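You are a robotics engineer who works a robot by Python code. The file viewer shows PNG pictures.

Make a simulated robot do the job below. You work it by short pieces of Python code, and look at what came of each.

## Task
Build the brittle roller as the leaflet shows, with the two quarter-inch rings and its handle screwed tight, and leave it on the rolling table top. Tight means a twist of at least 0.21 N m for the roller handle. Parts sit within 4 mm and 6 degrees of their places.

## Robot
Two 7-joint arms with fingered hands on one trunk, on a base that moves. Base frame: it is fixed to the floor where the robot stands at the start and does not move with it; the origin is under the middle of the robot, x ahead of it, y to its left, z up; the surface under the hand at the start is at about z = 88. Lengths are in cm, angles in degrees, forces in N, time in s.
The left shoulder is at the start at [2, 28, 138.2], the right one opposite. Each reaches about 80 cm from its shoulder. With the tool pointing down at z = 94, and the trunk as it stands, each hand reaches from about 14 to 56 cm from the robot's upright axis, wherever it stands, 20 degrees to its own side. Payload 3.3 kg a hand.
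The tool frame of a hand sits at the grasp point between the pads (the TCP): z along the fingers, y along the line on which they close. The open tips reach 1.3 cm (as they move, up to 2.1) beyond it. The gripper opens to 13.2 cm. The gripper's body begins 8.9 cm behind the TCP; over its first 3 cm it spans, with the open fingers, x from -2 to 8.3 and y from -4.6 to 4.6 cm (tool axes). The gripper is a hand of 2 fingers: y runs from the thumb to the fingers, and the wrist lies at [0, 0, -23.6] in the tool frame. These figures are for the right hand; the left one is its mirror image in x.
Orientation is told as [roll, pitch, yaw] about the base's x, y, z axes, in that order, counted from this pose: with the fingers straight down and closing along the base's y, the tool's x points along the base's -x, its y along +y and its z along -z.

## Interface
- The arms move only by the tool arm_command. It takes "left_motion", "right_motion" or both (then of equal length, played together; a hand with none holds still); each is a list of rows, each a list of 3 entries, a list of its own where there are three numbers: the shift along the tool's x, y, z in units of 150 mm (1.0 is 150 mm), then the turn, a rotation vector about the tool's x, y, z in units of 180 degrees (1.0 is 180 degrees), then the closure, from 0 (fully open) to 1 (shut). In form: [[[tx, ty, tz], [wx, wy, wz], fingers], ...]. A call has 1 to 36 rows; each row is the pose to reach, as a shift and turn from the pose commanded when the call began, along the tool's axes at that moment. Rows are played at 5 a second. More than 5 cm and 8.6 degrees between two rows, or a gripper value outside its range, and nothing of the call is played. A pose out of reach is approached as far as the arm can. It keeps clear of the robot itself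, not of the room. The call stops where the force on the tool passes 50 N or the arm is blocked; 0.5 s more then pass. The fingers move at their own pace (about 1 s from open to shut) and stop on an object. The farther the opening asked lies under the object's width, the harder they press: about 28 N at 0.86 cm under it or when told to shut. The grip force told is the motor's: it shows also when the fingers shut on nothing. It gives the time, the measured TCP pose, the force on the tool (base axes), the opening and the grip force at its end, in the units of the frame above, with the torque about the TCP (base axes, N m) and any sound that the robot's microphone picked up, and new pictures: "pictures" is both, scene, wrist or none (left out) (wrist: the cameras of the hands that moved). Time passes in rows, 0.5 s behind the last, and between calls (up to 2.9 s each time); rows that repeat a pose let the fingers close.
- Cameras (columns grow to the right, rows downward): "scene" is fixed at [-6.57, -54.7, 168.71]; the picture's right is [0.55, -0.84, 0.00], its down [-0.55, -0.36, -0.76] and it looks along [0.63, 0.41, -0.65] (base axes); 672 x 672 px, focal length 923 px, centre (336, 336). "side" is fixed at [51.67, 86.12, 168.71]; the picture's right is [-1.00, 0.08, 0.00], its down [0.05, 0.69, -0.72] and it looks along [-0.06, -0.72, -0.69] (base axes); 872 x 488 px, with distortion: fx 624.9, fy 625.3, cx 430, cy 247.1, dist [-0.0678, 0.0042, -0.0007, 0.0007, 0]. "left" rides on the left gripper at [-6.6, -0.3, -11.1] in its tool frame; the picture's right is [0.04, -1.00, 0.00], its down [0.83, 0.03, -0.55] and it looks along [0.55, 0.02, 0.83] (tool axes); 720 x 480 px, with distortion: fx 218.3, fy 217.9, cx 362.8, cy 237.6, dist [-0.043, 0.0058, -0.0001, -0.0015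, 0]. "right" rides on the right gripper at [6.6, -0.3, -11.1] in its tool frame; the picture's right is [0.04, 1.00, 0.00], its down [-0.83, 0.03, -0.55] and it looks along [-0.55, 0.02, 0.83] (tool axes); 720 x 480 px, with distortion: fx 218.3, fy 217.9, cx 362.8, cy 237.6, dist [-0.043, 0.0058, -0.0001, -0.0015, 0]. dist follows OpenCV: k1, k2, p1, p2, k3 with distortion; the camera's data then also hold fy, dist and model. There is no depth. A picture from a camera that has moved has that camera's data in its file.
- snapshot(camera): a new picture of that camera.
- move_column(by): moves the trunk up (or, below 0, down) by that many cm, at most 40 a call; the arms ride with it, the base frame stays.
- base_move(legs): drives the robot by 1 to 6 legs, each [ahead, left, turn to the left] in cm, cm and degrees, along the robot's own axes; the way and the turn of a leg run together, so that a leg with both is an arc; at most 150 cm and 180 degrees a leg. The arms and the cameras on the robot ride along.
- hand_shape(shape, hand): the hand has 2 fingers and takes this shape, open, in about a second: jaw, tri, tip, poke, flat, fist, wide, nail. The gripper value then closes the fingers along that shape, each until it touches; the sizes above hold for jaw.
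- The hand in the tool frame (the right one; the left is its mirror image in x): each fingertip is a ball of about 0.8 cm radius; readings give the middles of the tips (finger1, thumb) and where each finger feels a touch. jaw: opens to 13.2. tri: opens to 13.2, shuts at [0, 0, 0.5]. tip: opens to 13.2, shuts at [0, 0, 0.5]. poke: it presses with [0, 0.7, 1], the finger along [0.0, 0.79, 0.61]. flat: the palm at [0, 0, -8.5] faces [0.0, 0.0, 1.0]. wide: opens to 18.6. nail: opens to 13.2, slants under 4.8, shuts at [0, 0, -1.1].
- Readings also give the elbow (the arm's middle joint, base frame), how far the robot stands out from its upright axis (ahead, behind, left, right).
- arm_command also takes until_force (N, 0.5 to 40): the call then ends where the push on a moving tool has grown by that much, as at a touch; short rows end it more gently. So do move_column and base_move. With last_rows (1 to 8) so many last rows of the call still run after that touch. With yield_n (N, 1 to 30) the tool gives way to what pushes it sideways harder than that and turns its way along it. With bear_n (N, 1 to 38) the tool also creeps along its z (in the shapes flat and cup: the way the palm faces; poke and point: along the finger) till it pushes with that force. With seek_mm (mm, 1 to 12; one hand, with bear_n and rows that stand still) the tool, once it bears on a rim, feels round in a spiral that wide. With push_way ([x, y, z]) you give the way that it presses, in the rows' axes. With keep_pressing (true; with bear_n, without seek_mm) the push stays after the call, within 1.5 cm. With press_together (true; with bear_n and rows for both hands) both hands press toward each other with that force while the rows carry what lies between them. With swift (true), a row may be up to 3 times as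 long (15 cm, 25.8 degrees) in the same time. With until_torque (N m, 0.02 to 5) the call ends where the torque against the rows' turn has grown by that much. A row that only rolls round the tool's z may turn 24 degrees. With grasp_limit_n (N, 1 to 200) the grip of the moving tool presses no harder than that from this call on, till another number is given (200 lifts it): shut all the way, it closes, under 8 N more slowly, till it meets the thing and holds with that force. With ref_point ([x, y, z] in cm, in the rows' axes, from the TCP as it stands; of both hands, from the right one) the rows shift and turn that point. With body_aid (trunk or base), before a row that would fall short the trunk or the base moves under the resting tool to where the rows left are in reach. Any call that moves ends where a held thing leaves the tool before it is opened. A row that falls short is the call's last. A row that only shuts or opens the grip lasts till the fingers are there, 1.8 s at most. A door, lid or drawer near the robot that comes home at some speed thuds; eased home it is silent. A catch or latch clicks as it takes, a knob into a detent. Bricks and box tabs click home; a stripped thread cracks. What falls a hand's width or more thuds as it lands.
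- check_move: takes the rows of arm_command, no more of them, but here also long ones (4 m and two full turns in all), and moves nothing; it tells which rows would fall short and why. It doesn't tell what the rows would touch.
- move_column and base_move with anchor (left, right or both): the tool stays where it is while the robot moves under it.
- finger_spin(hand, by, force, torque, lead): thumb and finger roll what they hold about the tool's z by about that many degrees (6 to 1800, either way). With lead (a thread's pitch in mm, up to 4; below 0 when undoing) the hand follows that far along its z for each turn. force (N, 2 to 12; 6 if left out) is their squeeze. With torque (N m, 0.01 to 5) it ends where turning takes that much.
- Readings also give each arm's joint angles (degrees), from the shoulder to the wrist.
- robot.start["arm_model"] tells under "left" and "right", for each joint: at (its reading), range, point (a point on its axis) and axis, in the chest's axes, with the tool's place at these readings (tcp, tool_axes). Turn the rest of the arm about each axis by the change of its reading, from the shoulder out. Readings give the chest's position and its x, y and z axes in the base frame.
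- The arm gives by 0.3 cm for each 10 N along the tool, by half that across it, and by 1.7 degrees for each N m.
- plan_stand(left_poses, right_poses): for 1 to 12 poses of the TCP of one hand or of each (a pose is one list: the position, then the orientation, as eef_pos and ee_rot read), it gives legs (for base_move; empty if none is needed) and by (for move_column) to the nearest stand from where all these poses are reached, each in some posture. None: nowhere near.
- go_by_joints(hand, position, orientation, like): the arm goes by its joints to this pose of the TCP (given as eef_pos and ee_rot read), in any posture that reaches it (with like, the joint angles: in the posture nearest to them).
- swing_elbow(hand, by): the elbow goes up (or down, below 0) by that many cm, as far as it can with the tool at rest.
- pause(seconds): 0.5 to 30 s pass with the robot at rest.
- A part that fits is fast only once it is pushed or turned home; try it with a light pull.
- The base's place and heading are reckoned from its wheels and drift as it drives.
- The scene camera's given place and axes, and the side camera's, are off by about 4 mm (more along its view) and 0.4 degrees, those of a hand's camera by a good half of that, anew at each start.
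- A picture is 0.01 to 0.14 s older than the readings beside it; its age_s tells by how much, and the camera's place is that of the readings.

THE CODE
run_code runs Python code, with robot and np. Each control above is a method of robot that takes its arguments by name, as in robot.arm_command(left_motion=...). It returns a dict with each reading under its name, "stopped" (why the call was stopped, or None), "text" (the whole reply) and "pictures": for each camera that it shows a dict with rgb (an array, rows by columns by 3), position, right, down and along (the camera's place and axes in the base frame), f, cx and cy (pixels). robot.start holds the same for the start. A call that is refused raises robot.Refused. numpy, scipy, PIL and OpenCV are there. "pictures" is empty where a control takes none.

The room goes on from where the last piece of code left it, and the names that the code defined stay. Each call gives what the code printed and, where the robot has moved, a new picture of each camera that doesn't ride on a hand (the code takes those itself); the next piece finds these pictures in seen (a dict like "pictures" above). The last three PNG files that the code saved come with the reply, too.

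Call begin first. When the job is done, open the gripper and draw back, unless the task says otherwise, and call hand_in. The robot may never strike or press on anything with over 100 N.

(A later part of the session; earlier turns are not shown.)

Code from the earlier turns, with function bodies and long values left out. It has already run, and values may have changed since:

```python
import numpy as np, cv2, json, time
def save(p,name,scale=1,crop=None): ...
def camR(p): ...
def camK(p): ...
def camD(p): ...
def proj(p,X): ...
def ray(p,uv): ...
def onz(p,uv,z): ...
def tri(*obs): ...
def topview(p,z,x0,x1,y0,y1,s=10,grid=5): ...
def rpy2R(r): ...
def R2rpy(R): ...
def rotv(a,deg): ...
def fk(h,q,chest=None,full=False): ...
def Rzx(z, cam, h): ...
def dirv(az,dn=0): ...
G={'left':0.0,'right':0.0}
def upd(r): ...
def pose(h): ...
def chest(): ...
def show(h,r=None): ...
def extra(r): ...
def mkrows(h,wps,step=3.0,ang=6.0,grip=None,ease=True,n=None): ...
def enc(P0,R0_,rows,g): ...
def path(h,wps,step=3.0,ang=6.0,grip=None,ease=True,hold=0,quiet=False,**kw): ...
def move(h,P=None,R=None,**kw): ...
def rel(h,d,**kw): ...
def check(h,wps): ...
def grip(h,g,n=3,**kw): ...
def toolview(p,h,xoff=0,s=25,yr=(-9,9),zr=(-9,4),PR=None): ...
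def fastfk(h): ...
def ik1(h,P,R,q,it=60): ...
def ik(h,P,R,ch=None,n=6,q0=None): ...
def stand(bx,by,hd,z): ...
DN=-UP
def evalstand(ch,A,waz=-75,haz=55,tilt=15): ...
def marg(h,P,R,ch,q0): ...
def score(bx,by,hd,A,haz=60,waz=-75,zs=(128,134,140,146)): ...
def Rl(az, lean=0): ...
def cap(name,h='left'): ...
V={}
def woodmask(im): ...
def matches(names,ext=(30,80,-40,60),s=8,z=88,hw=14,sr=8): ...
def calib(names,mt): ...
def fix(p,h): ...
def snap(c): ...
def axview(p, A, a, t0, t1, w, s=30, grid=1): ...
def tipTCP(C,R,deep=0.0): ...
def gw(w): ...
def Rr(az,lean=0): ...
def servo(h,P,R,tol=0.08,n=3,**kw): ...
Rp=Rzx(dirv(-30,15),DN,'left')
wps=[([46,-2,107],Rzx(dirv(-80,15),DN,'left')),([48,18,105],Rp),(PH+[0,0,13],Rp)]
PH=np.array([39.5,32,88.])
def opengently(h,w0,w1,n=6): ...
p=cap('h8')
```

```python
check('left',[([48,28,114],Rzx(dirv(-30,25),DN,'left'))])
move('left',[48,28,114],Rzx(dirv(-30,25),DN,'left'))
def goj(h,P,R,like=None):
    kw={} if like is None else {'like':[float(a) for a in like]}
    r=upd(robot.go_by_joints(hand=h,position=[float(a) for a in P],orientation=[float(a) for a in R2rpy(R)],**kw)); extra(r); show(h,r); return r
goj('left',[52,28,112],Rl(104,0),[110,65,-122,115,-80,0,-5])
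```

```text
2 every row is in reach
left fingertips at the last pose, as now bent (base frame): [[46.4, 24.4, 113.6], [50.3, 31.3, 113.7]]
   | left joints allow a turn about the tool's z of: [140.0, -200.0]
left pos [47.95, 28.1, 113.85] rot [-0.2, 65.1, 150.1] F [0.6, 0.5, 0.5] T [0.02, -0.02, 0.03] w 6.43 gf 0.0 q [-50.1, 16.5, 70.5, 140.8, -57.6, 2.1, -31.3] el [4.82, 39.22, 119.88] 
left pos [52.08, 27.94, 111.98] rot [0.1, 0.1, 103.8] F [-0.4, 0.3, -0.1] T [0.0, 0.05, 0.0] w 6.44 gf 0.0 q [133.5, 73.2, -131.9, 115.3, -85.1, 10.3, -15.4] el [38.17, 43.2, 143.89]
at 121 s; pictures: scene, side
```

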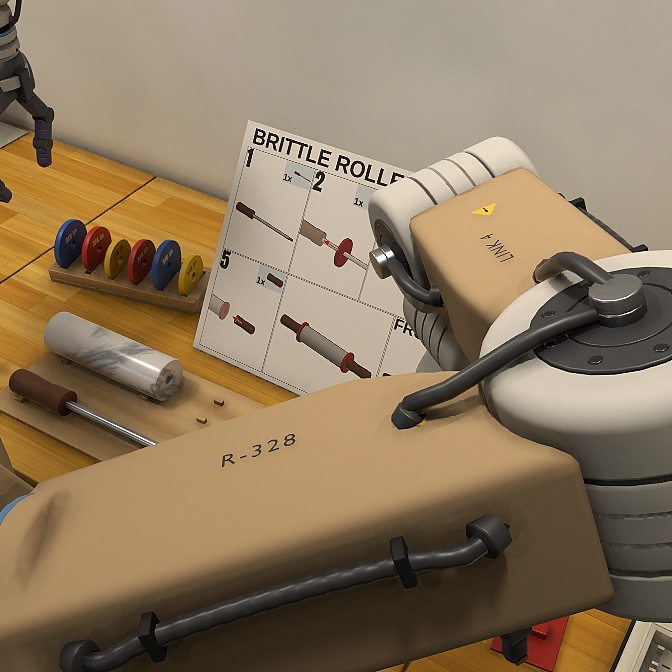

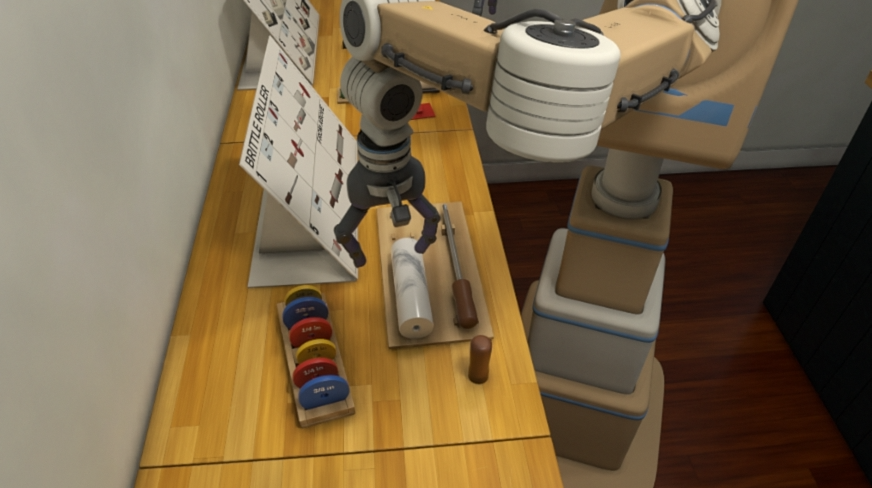

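```python
for i,(P,R) in enumerate([([61,33,103],Rl(104,0)),([63,25,102],Rl(104,0)),([62,19,103],Rl(104,5)),([56,27,101],Rl(150,0))]):
    r=move('left',P,R,quiet=True,grip=gw(9.5)); show('left',r); cap('k%d'%i)
save(np.vstack([np.hstack([topview(V['k%d'%(j*2+i)],91.8,57,74,13,42,28,1) for i in range(2)]) for j in range(2)]),'a.png')
save(V['k1'],'b.png',2)
```

```text
left pos [61.0, 33.27, 103.04] rot [0.1, -0.3, 104.0] F [-0.4, 0.4, 0.5] T [0.02, 0.01, -0.05] w 9.01 gf 0.0 q [109.2, 64.3, -132.3, 79.1, -66.9, 12.6, -39.2] el [42.38, 39.31, 140.84] 
left pos [62.89, 24.84, 102.08] rot [0.1, 0.2, 104.4] F [0.2, 0.6, 1.0] T [0.01, -0.01, 0.0] w 9.01 gf 0.0 q [102.5, 52.6, -127.0, 77.2, -64.7, 13.1, -27.9] el [45.67, 34.07, 140.35] 
left pos [62.12, 18.97, 102.88] rot [-0.5, -5.1, 104.0] F [0.6, -0.8, 0.0] T [0.0, 0.01, 0.01] w 9.01 gf 0.0 q [101.5, 41.8, -124.1, 78.2, -70.3, 11.4, -17.7] el [47.41, 28.99, 141.02] 
left pos [55.99, 26.98, 101.05] rot [0.4, -0.1, 149.9] F [-0.1, 0.0, -0.1] T [0.0, -0.01, -0.02] w 9.01 gf 0.1 q [98.6, 67.5, -117.1, 98.1, -70.5, 0.8, 22.4] el [41.95, 40.23, 138.61]
at 128 s; pictures: scene, side, a.png, b.png
```

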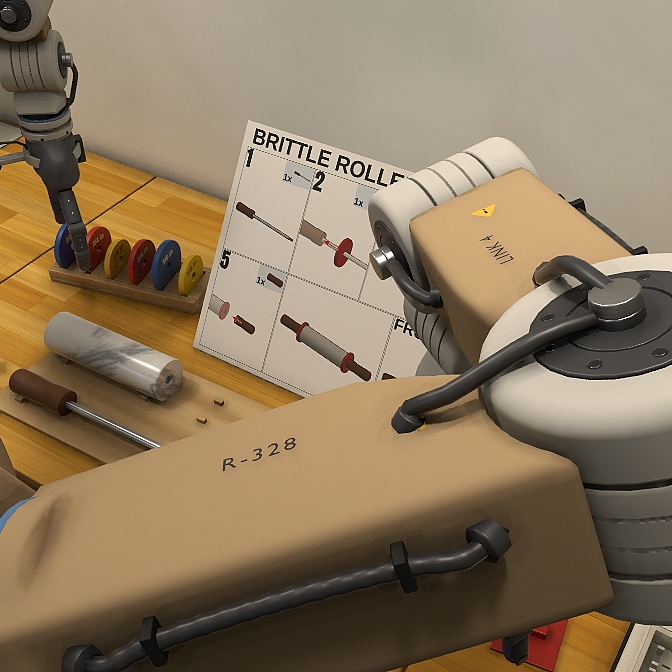

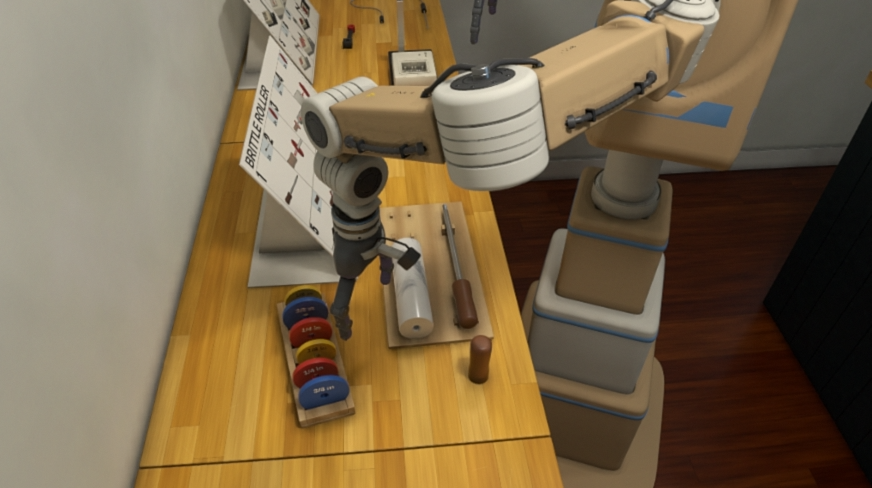

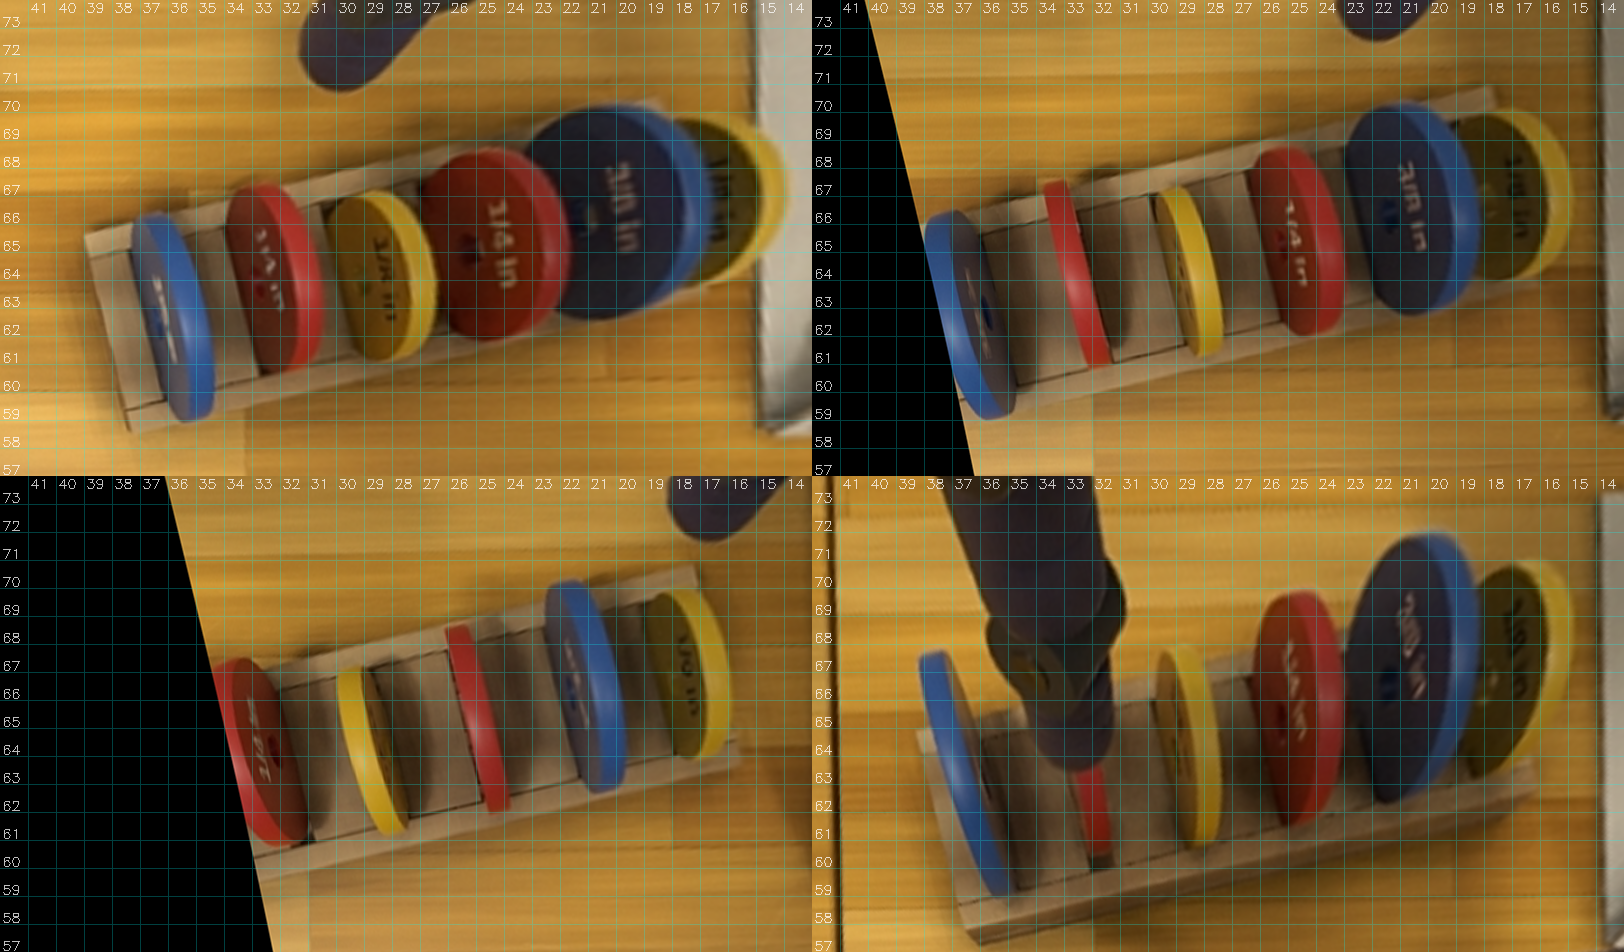

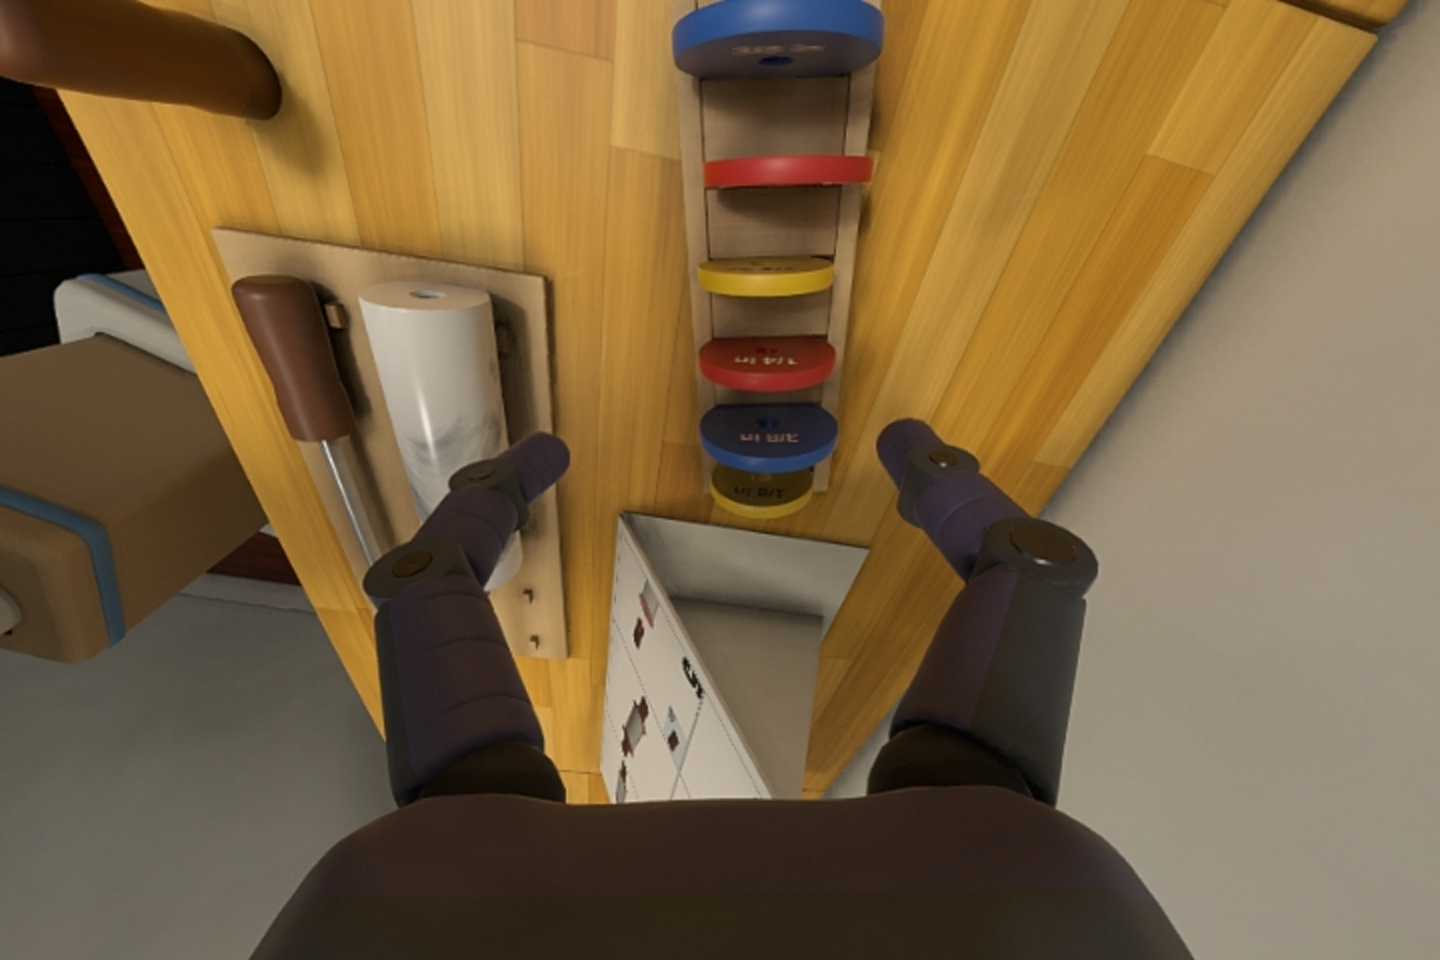

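```python
AF=np.array([40.645,15.0,90.35]); aa=dirv(-87.2); Ra=Rl(92.8,10); Pa=tipTCP(AF+aa*7.3,Ra,0.1)
A=np.array([44,-14.,88])
Rs=Rzx(dirv(-80,10),DN,'left')
check('left',[(Pa+[0,0,12],Ra),(Pa,Ra),(Pa+[0,0,20],Ra),(A+[0,2,21],Rs),(A+[0,0,16],Rs)])
move('left',[50,18,104],Rl(100,5),grip=gw(3.0))
move('left',Pa+[0,0,6],Ra)
move('left',Pa+[0,0,1.5],Ra,step=1.5)
p=cap('a1'); save(p,'a.png',3,(210,60,510,330))
im,b,d=axview(p,AF,aa,-5,22,3,50); save(im,'b.png')
```

```text
17 every row is in reach
left fingertips at the last pose, as now bent (base frame): [[38.5, -15.4, 103.8], [49.5, -13.4, 103.8]]
   | left joints allow a turn about the tool's z of: [180.0, -160.0]
left pos [49.98, 18.23, 103.98] rot [-0.3, -5.1, 100.3] F [0.5, 0.4, -0.5] T [-0.01, 0.03, -0.04] w 2.91 gf 0.0 q [105.3, 52.1, -121.0, 118.1, -74.1, -0.4, 6.1] el [45.85, 33.67, 141.85] 
   | left joints allow a turn about the tool's z of: [200.0, -140.0]
left pos [40.8, 7.43, 96.78] rot [0.1, -9.8, 92.4] F [0.1, -0.4, -0.2] T [0.02, -0.01, 0.02] w 2.91 gf 0.0 q [88.8, 21.5, -118.6, 116.8, -72.9, -9.2, 29.1] el [48.03, 18.52, 136.13] 
   | left joints allow a turn about the tool's z of: [200.0, -150.0]
left pos [40.99, 7.74, 92.36] rot [0.2, -10.0, 92.9] F [-0.6, 0.6, -0.3] T [-0.04, 0.0, 0.01] w 2.91 gf 0.0 q [83.2, 20.2, -122.5, 109.1, -67.9, -13.2, 23.9] el [48.33, 18.14, 133.42]
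at 135 s; pictures: scene, side, a.png, b.png
```

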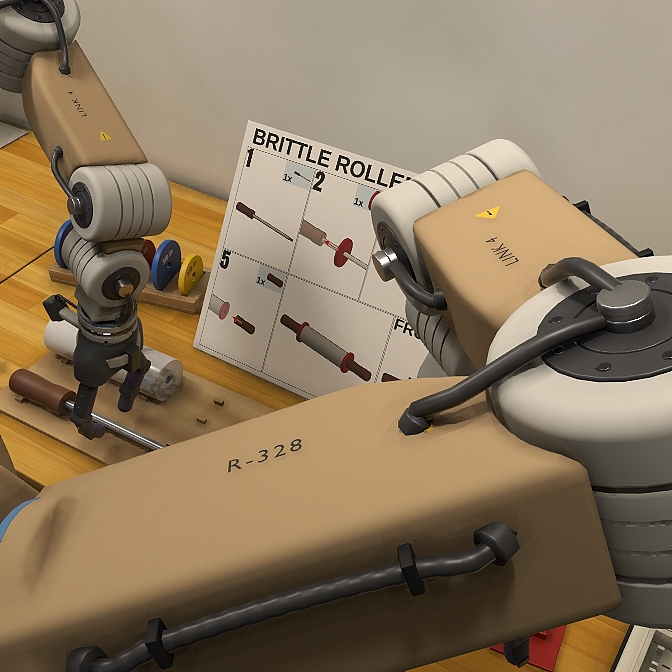

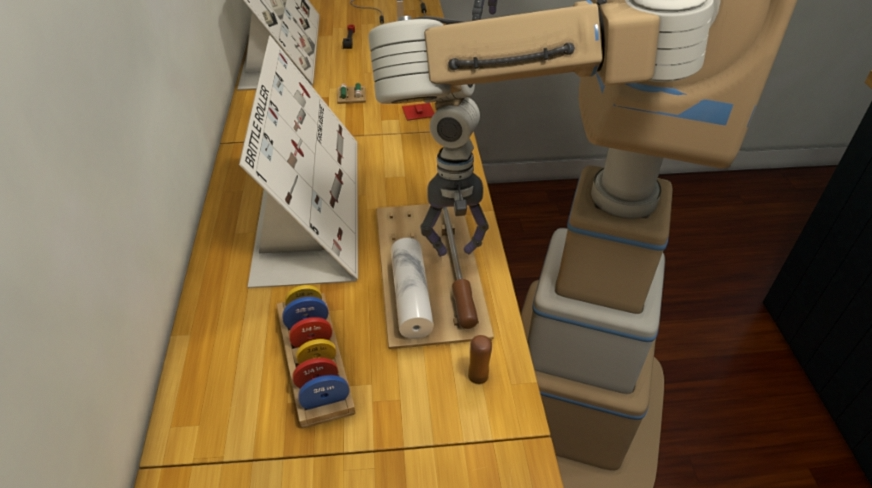

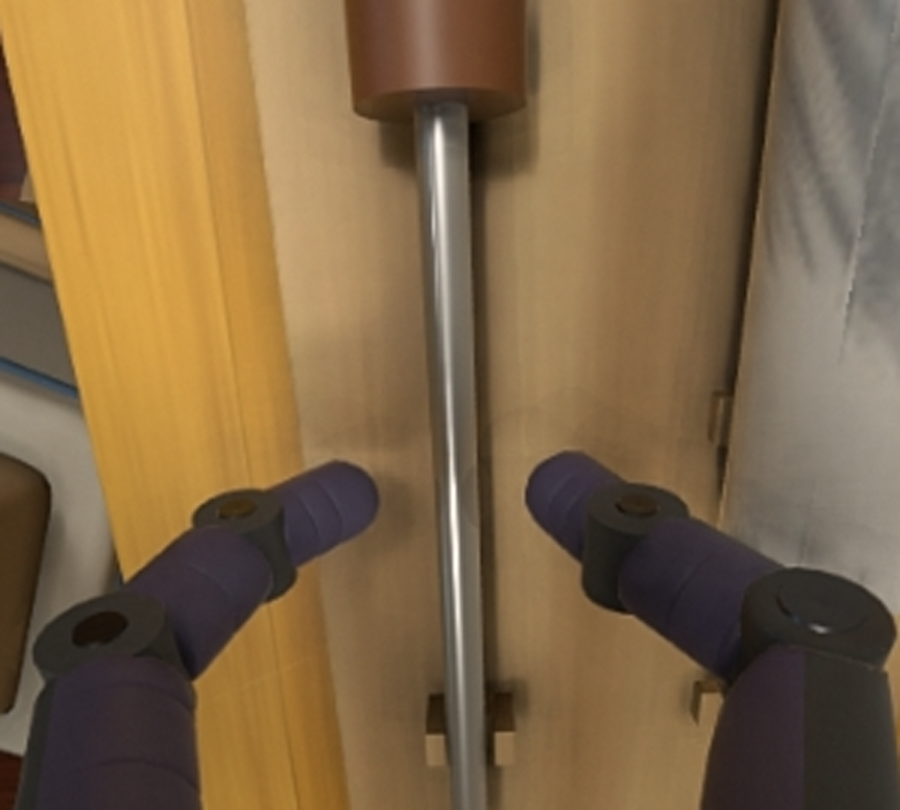

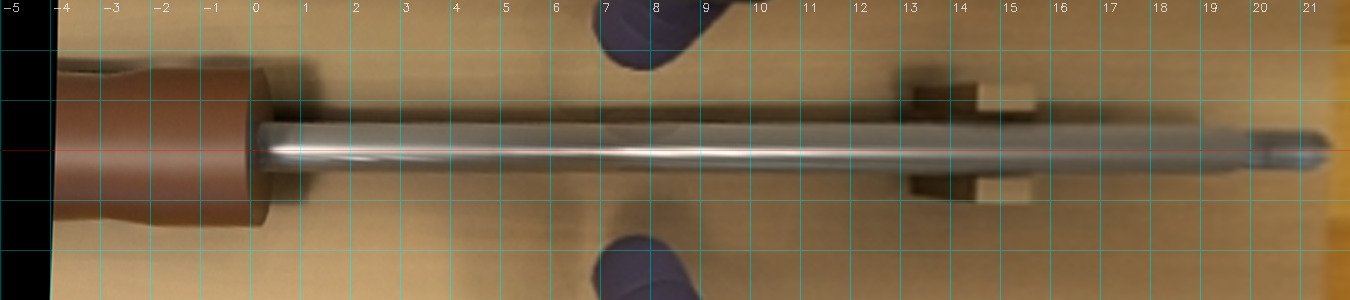

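```python
def mean(h,s=2):
    r=upd(robot.pause(seconds=s)); F=np.array(r[h+'_contact_force']);T=np.array(r[h+'_ft_torque']); print('mean F',F,'T',T,'w',r[h+'_grip_width'],'gf',r[h+'_grasp_force']); return F,T
move('left',Pa+[0.04,0,0],Ra,step=1)
mean('left')
grip('left',gw(1.6),2); grip('left',1.0,3,grasp_limit_n=200)
move('left',Pa+[0,0,2],Ra,step=0.6)
mean('left')
p=cap('a2'); save(p,'a.png',3,(210,20,510,330))
```

```text
| left joints allow a turn about the tool's z of: [200.0, -150.0]
left pos [41.12, 7.66, 90.75] rot [0.0, -10.5, 92.4] F [-1.0, 0.0, 0.5] T [0.0, -0.03, 0.0] w 2.91 gf 0.1 q [80.8, 19.0, -123.5, 105.7, -66.8, -14.5, 21.9] el [47.72, 17.48, 131.86] 
mean F [0.  0.  0.2] T [-0.01  0.02 -0.01] w 2.91 gf 0.0
   | left joints allow a turn about the tool's z of: [200.0, -150.0]
left pos [41.14, 7.68, 90.76] rot [0.0, -10.4, 92.4] F [0.1, -0.2, 0.2] T [0.01, 0.04, -0.02] w 1.52 gf 0.0 q [80.8, 19.0, -123.5, 105.7, -66.7, -14.5, 21.9] el [48.1, 17.65, 131.68] 
   tips [[-0.03, 1.8, 0.59], [0.05, -1.78, 0.43]]
   | left joints allow a turn about the tool's z of: [200.0, -150.0]
left pos [41.13, 7.68, 90.74] rot [0.0, -10.4, 92.4] F [0.6, -0.8, 0.7] T [-0.02, 0.0, 0.02] w 0.21 gf 13.8 q [80.8, 19.0, -123.5, 105.7, -66.7, -14.5, 21.9] el [48.1, 17.65, 131.68] 
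   tips [[0.05, 0.16, 0.19], [0.03, -0.53, 0.18]]
   | left joints allow a turn about the tool's z of: [200.0, -150.0]
left pos [41.06, 7.59, 92.65] rot [-0.3, -10.0, 93.2] F [-0.3, 0.2, -0.5] T [0.0, 0.0, 0.0] w 0.0 gf 27.7 q [83.4, 20.0, -121.9, 110.0, -68.9, -13.6, 25.2] el [48.17, 17.77, 133.42] 
mean F [-0.3 -1.1 -0.7] T [0.   0.01 0.01] w 0.0 gf 28.0
at 144 s; pictures: scene, side, a.png
```

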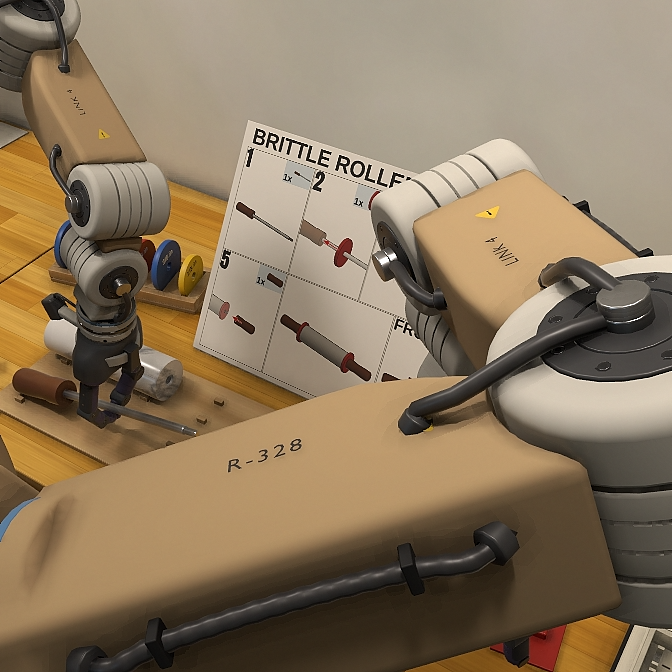

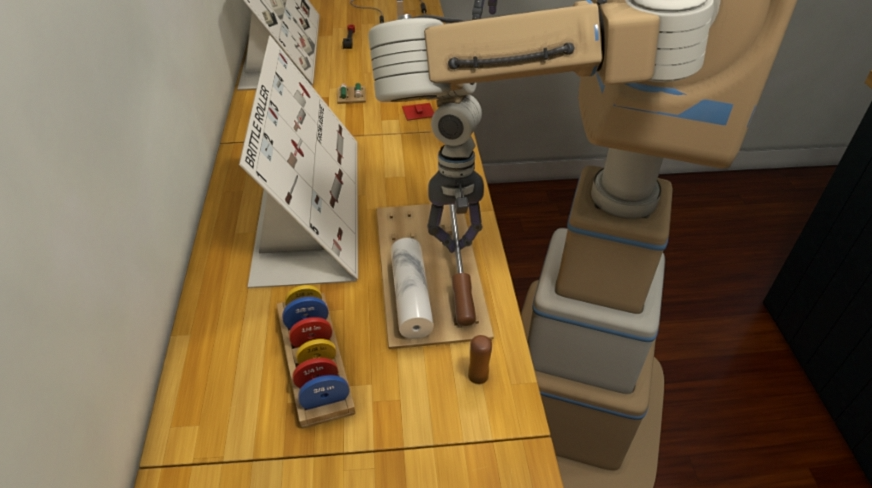

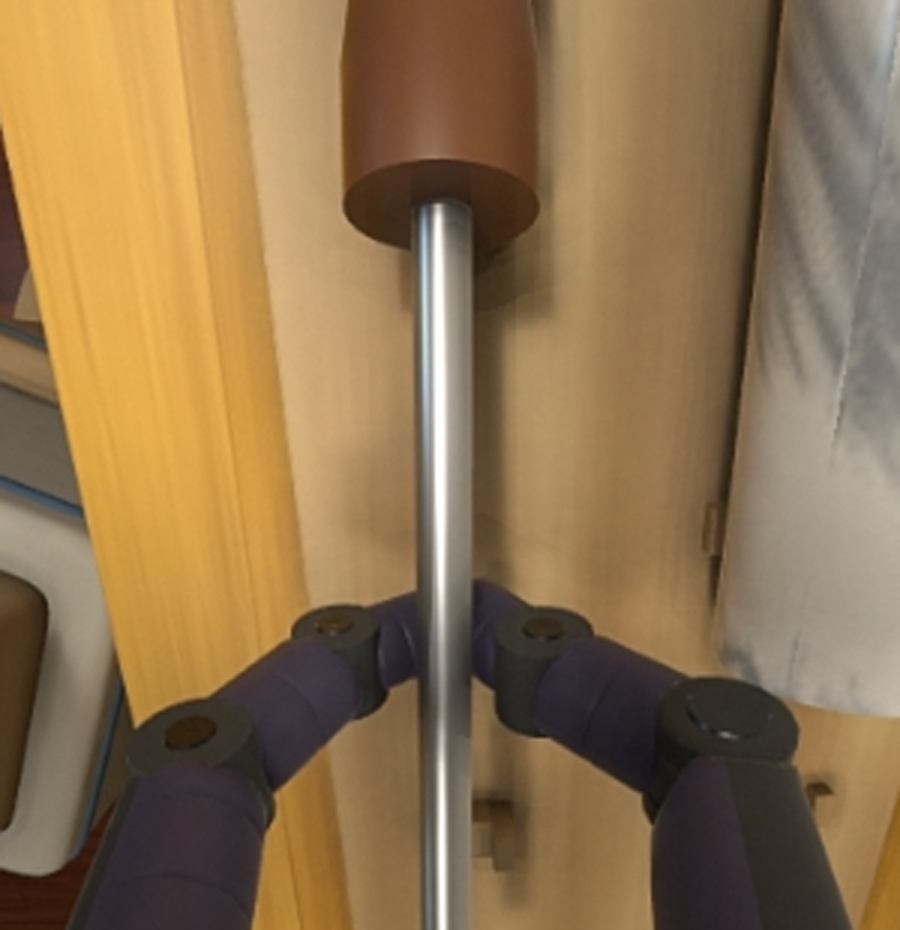

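```python
print(robot.pause(seconds=0.5)['text'])
move('left',Pa+[0.03,0,0.0],Ra,step=0.4)
p=cap('a3'); save(p,'a.png',3,(210,20,510,330))
opengently('left',0.0,3.0,8)
p=cap('a4'); save(p,'b.png',3,(210,20,510,330))
im,b,d=axview(p,AF,aa,-5,22,3,50); save(im,'c.png')
```

```text
time_s: 144.7
left_eef_pos: [41.05, 7.59, 92.64]
left_ee_rot: [-0.3, -10.0, 93.2]
left_contact_force: [-0.2, 0.4, -1.5]
left_mean force: [0.5, -0.13, -0.41]
left_ft_torque: [0.01, -0.01, -0.01]
left_grip_width: 0.0
left_grasp_force: 28.0
left_shape: jaw
left_fingertips: [[0.05, 0.16, 0.19], [0.01, -0.39, 0.38]]
left_joint angles: [83.4, 20.0, -121.9, 109.9, -68.9, -13.6, 25.2]
left_elbow: [48.17, 17.77, 133.42]
right_eef_pos: [30.88, -39.9, 111.8]
right_ee_rot: [-0.2, 0.2, -22.5]
right_contact_force: [-0.7, 0.1, -0.3]
right_mean force: [-0.18, -0.69, -0.64]
right_ft_torque: [0.0, -0.03, -0.05]
right_grip_width: 13.18
right_grasp_force: 0.1
right_shape: jaw
right_fingertips: [[-0.05, 7.42, 0.5], [0.06, -7.59, 0.52]]
right_joint angles: [113.9, 32.6, -113.5, 113.8, -72.8, 14.1, 79.2]
right_elbow: [15.12, -52.23, 147.59]
trunk travel left (down, up): [-66.1, 10.0]
robot x, y, heading: [6.69, -3.32, -22.8]
stands out: [40.1, 29.5, 42.3, 48.4]
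chest position: [7.3, -4.0, 137.98]
chest axes: [[0.9236, -0.3834, -0.0054], [0.3834, 0.9236, 0.0003], [0.0048, -0.0023, 1.0]]
   | left joints allow a turn about the tool's z of: [200.0, -150.0]
left pos [40.92, 7.65, 90.76] rot [0.1, -9.8, 93.0] F [-0.3, -0.2, -0.6] T [0.03, 0.01, -0.01] w 0.0 gf 27.5 q [80.8, 20.0, -122.8, 106.6, -66.8, -14.8, 22.1] el [47.76, 18.17, 132.01] 
   | left joints allow a turn about the tool's z of: [200.0, -150.0]
left pos [40.92, 7.63, 90.77] rot [0.1, -9.8, 93.0] F [-0.2, 0.4, -0.3] T [0.0, 0.02, 0.0] w 2.97 gf 0.1 q [80.8, 20.0, -122.8, 106.6, -66.7, -14.8, 22.1] el [47.76, 18.17, 132.01]
at 149 s; pictures: scene, side, a.png, b.png, c.png
```

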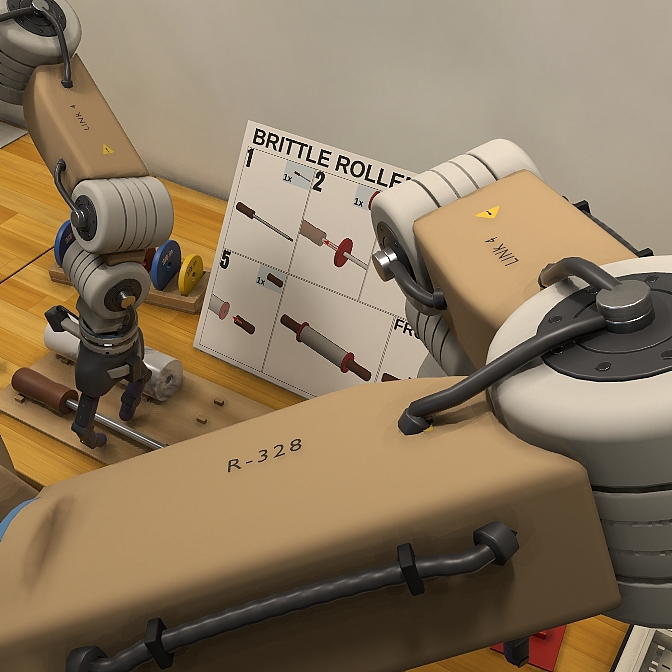

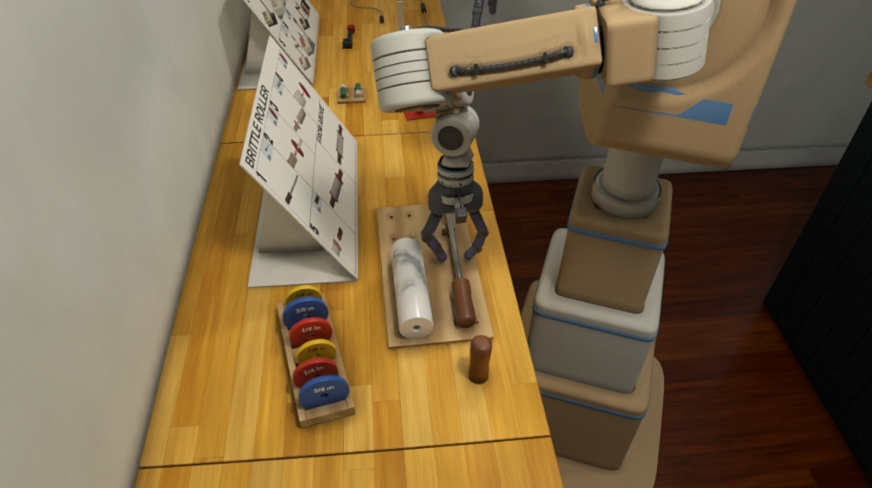

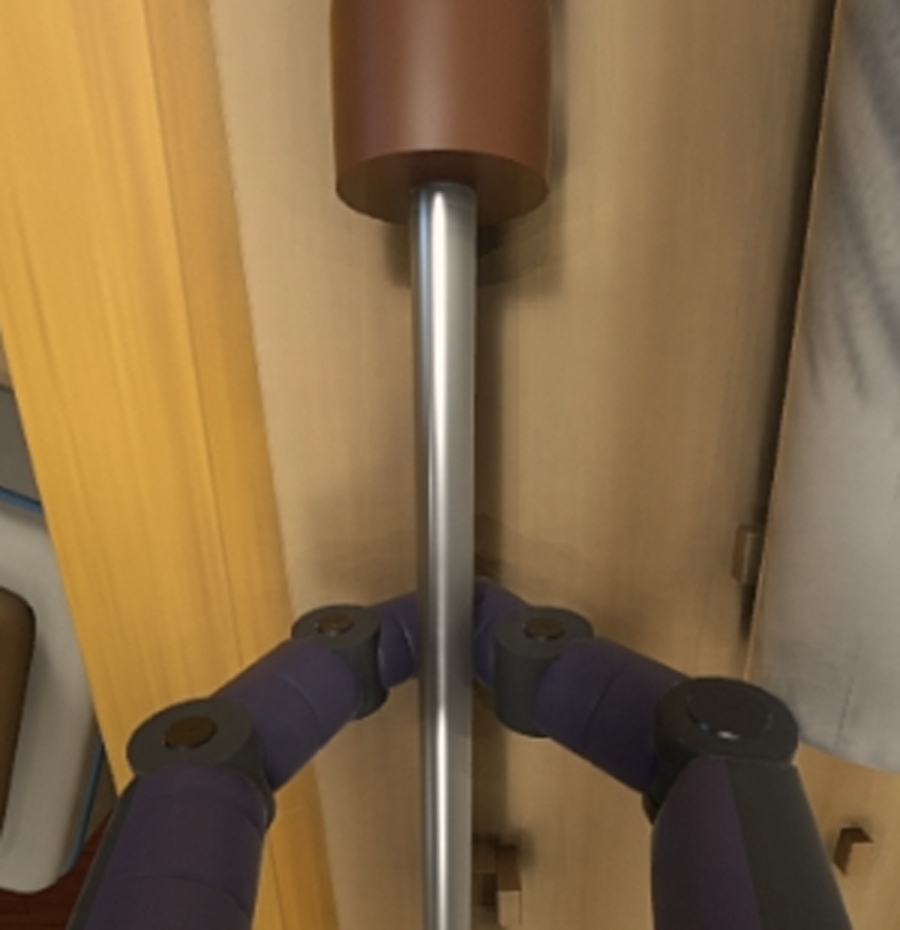

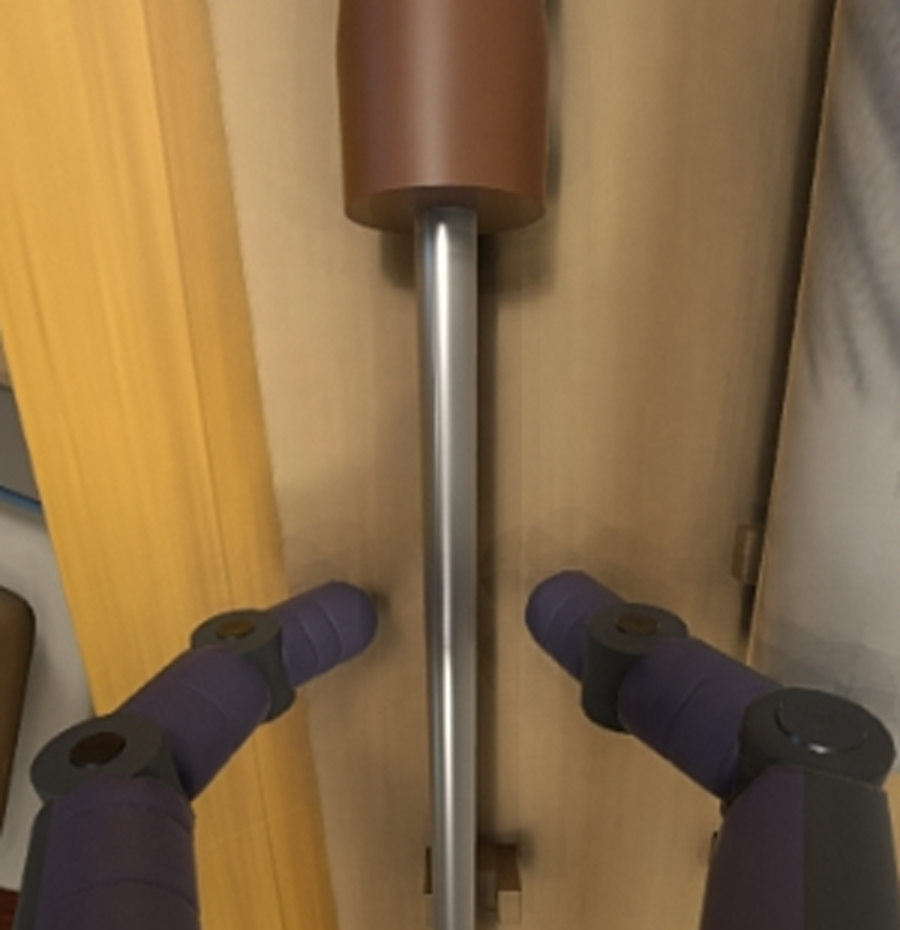

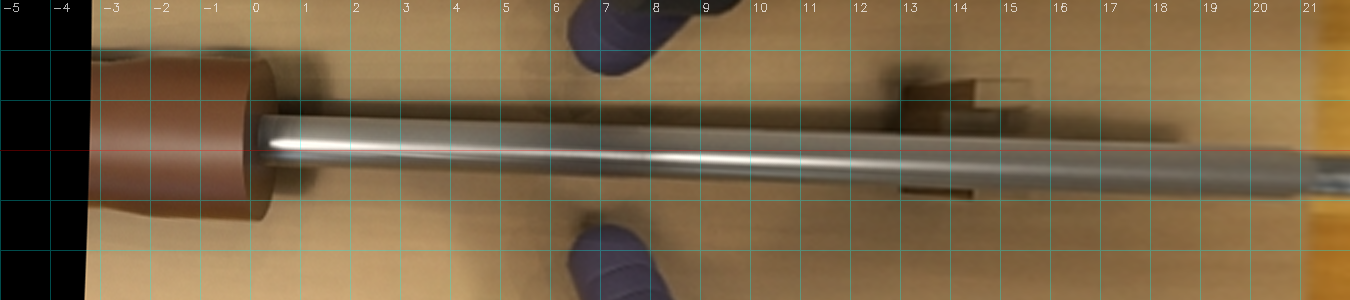

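```python
def mean(h,s=2):
    r=upd(robot.pause(seconds=s)); F=np.array(r[h+'_mean force']);T=np.array(r[h+'_ft_torque']); print('mean F',F,'T',T,'w',r[h+'_grip_width'],'gf',r[h+'_grasp_force']); return F,T
rel('left',[0,0,7],step=1.5)
ims=[]
for i,(P,R) in enumerate([([41,12,99],Rl(92.8,10)),([38,10,100],Rl(180,0)),([45,10,101],Rl(0,0))]):
    move('left',P,R,quiet=True,grip=gw(13)); p=cap('b%d'%i); im,b,d=axview(p,AF,aa,-10,23,2.5,45); ims.append(im); print(b,p['position'])
save(np.vstack(ims),'a.png')
```

```text
| left joints allow a turn about the tool's z of: [200.0, -140.0]
left pos [41.0, 7.67, 97.73] rot [0.1, -9.7, 93.1] F [0.6, 0.4, 0.6] T [0.02, -0.03, 0.0] w 2.97 gf 0.0 q [90.2, 22.2, -118.8, 117.9, -72.7, -8.2, 29.8] el [48.72, 18.88, 136.86] 
[ 1.    0.05 -0.04] [ 41.45  16.7  110.9 ]
[0.91 0.04 0.42] [ 31.29  10.41 110.87]
[ 0.89  0.04 -0.44] [ 51.66   9.54 111.99]
at 165 s; pictures: scene, side, a.png
```

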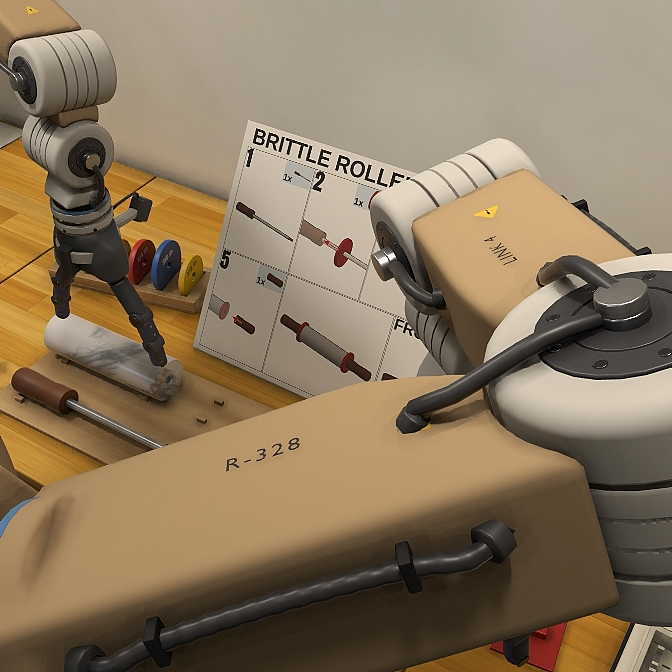

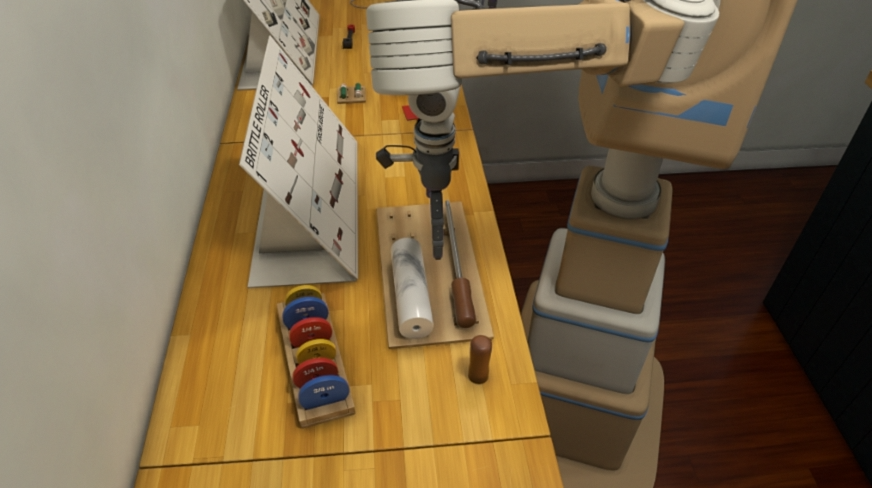

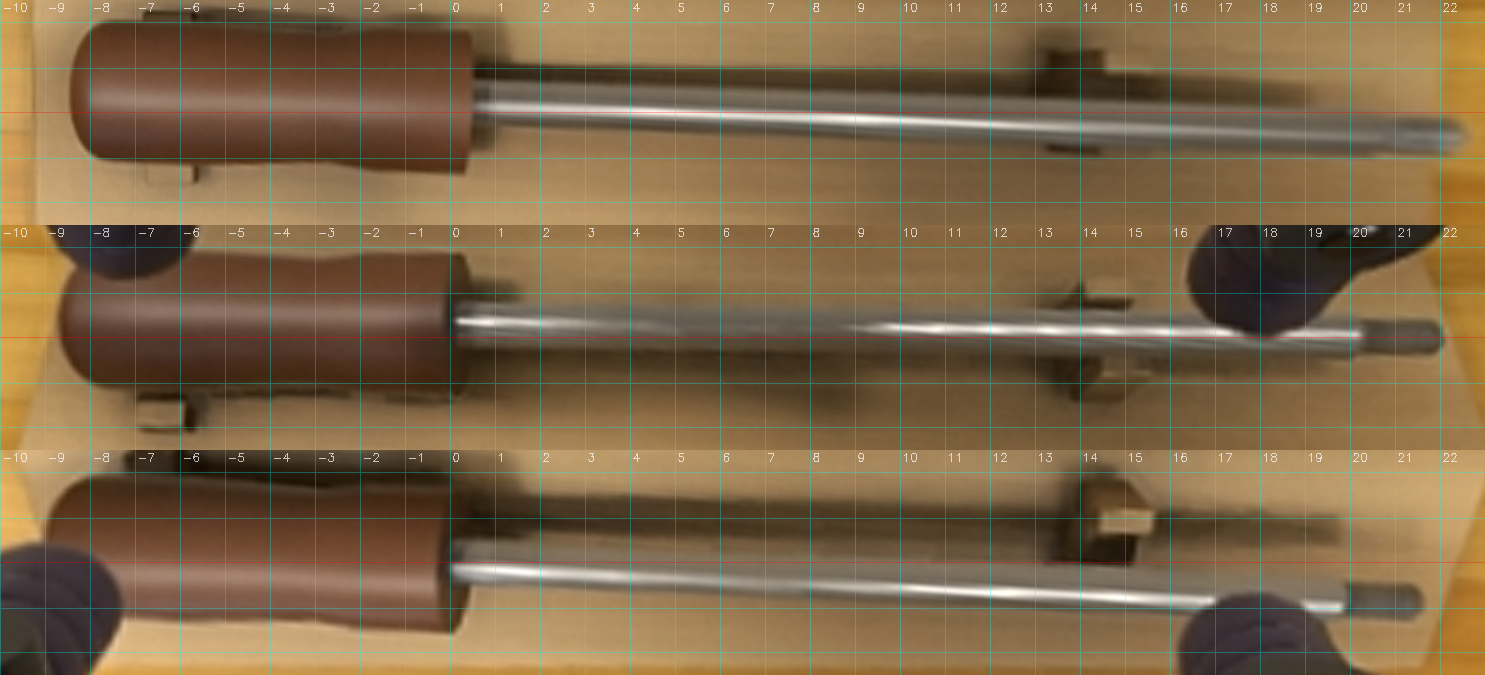

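```python
aa2=dirv(-89.05,-1.85); AW=np.array([40.78,18.0,90.54]); Ra=Rl(91,5); Pa=tipTCP(AW,Ra,0.0)
move('left',Pa+[0,0,9],Ra,grip=gw(4.8))
move('left',Pa+[0,0,1.5],Ra,step=2,quiet=True); move('left',Pa,Ra,step=0.8)
F0,T0=mean('left')
grip('left',gw(3.4),2); grip('left',1.0,4)
p=cap('b3'); ims=[p['rgb'][80:400,260:460]]
move('left',Pa+[0,0,1.5],Ra,step=0.4)
F1,T1=mean('left')
p=cap('b4'); ims.append(p['rgb'][80:400,260:460])
F1,T1=mean('left',3)
p=cap('b5'); ims.append(p['rgb'][80:400,260:460])
save(np.hstack(ims),'a.png',2.5)
```

```text
| left joints allow a turn about the tool's z of: [190.0, -150.0]
left pos [40.78, 18.06, 99.85] rot [-0.3, -4.9, 90.8] F [0.2, 0.4, 0.3] T [0.01, 0.03, -0.03] w 4.79 gf 0.0 q [95.1, 50.1, -122.7, 136.3, -71.9, -17.2, 16.4] el [46.6, 32.73, 138.2] 
   | left joints allow a turn about the tool's z of: [180.0, -170.0]
left pos [40.78, 17.9, 91.05] rot [0.2, -5.2, 91.1] F [-0.1, -0.1, -0.6] T [-0.05, -0.01, -0.02] w 4.79 gf 0.0 q [77.5, 47.1, -122.7, 120.0, -61.6, -27.2, 3.2] el [45.97, 31.48, 132.28] 
mean F [ 0.02  0.01 -0.02] T [-0.03  0.01  0.04] w 4.79 gf 0.1
   | left joints allow a turn about the tool's z of: [180.0, -170.0]
left pos [40.77, 17.89, 91.06] rot [0.1, -5.2, 91.1] F [0.2, -0.5, -0.7] T [0.01, 0.0, 0.01] w 3.48 gf 0.1 q [77.5, 47.1, -122.7, 120.1, -61.6, -27.3, 3.3] el [45.97, 31.48, 132.28] 
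   tips [[0.05, 2.58, 0.47], [0.07, -2.64, 0.5]]
   | left joints allow a turn about the tool's z of: [180.0, -170.0]
left pos [40.77, 17.91, 91.01] rot [0.1, -5.2, 91.1] F [-0.2, 0.0, 0.0] T [-0.02, 0.01, 0.01] w 2.68 gf 28.0 q [77.4, 47.1, -122.7, 120.0, -61.6, -27.3, 3.2] el [46.2, 31.65, 131.93] 
   tips [[-0.06, 2.15, 0.51], [0.03, -1.97, 0.39]]
   | left joints allow a turn about the tool's z of: [180.0, -170.0]
left pos [40.8, 17.89, 92.6] rot [-0.1, -4.8, 91.1] F [0.4, -1.3, -2.0] T [0.02, 0.01, -0.01] w 2.68 gf 27.8 q [79.8, 48.4, -122.1, 123.4, -63.9, -26.6, 5.5] el [45.96, 32.21, 133.0] 
mean F [-0.07 -0.06 -1.79] T [0.05 0.   0.02] w 2.68 gf 27.5
mean F [-0.21  0.05 -1.68] T [ 0.05 -0.04  0.03] w 2.67 gf 28.5
at 183 s; pictures: scene, side, a.png
```

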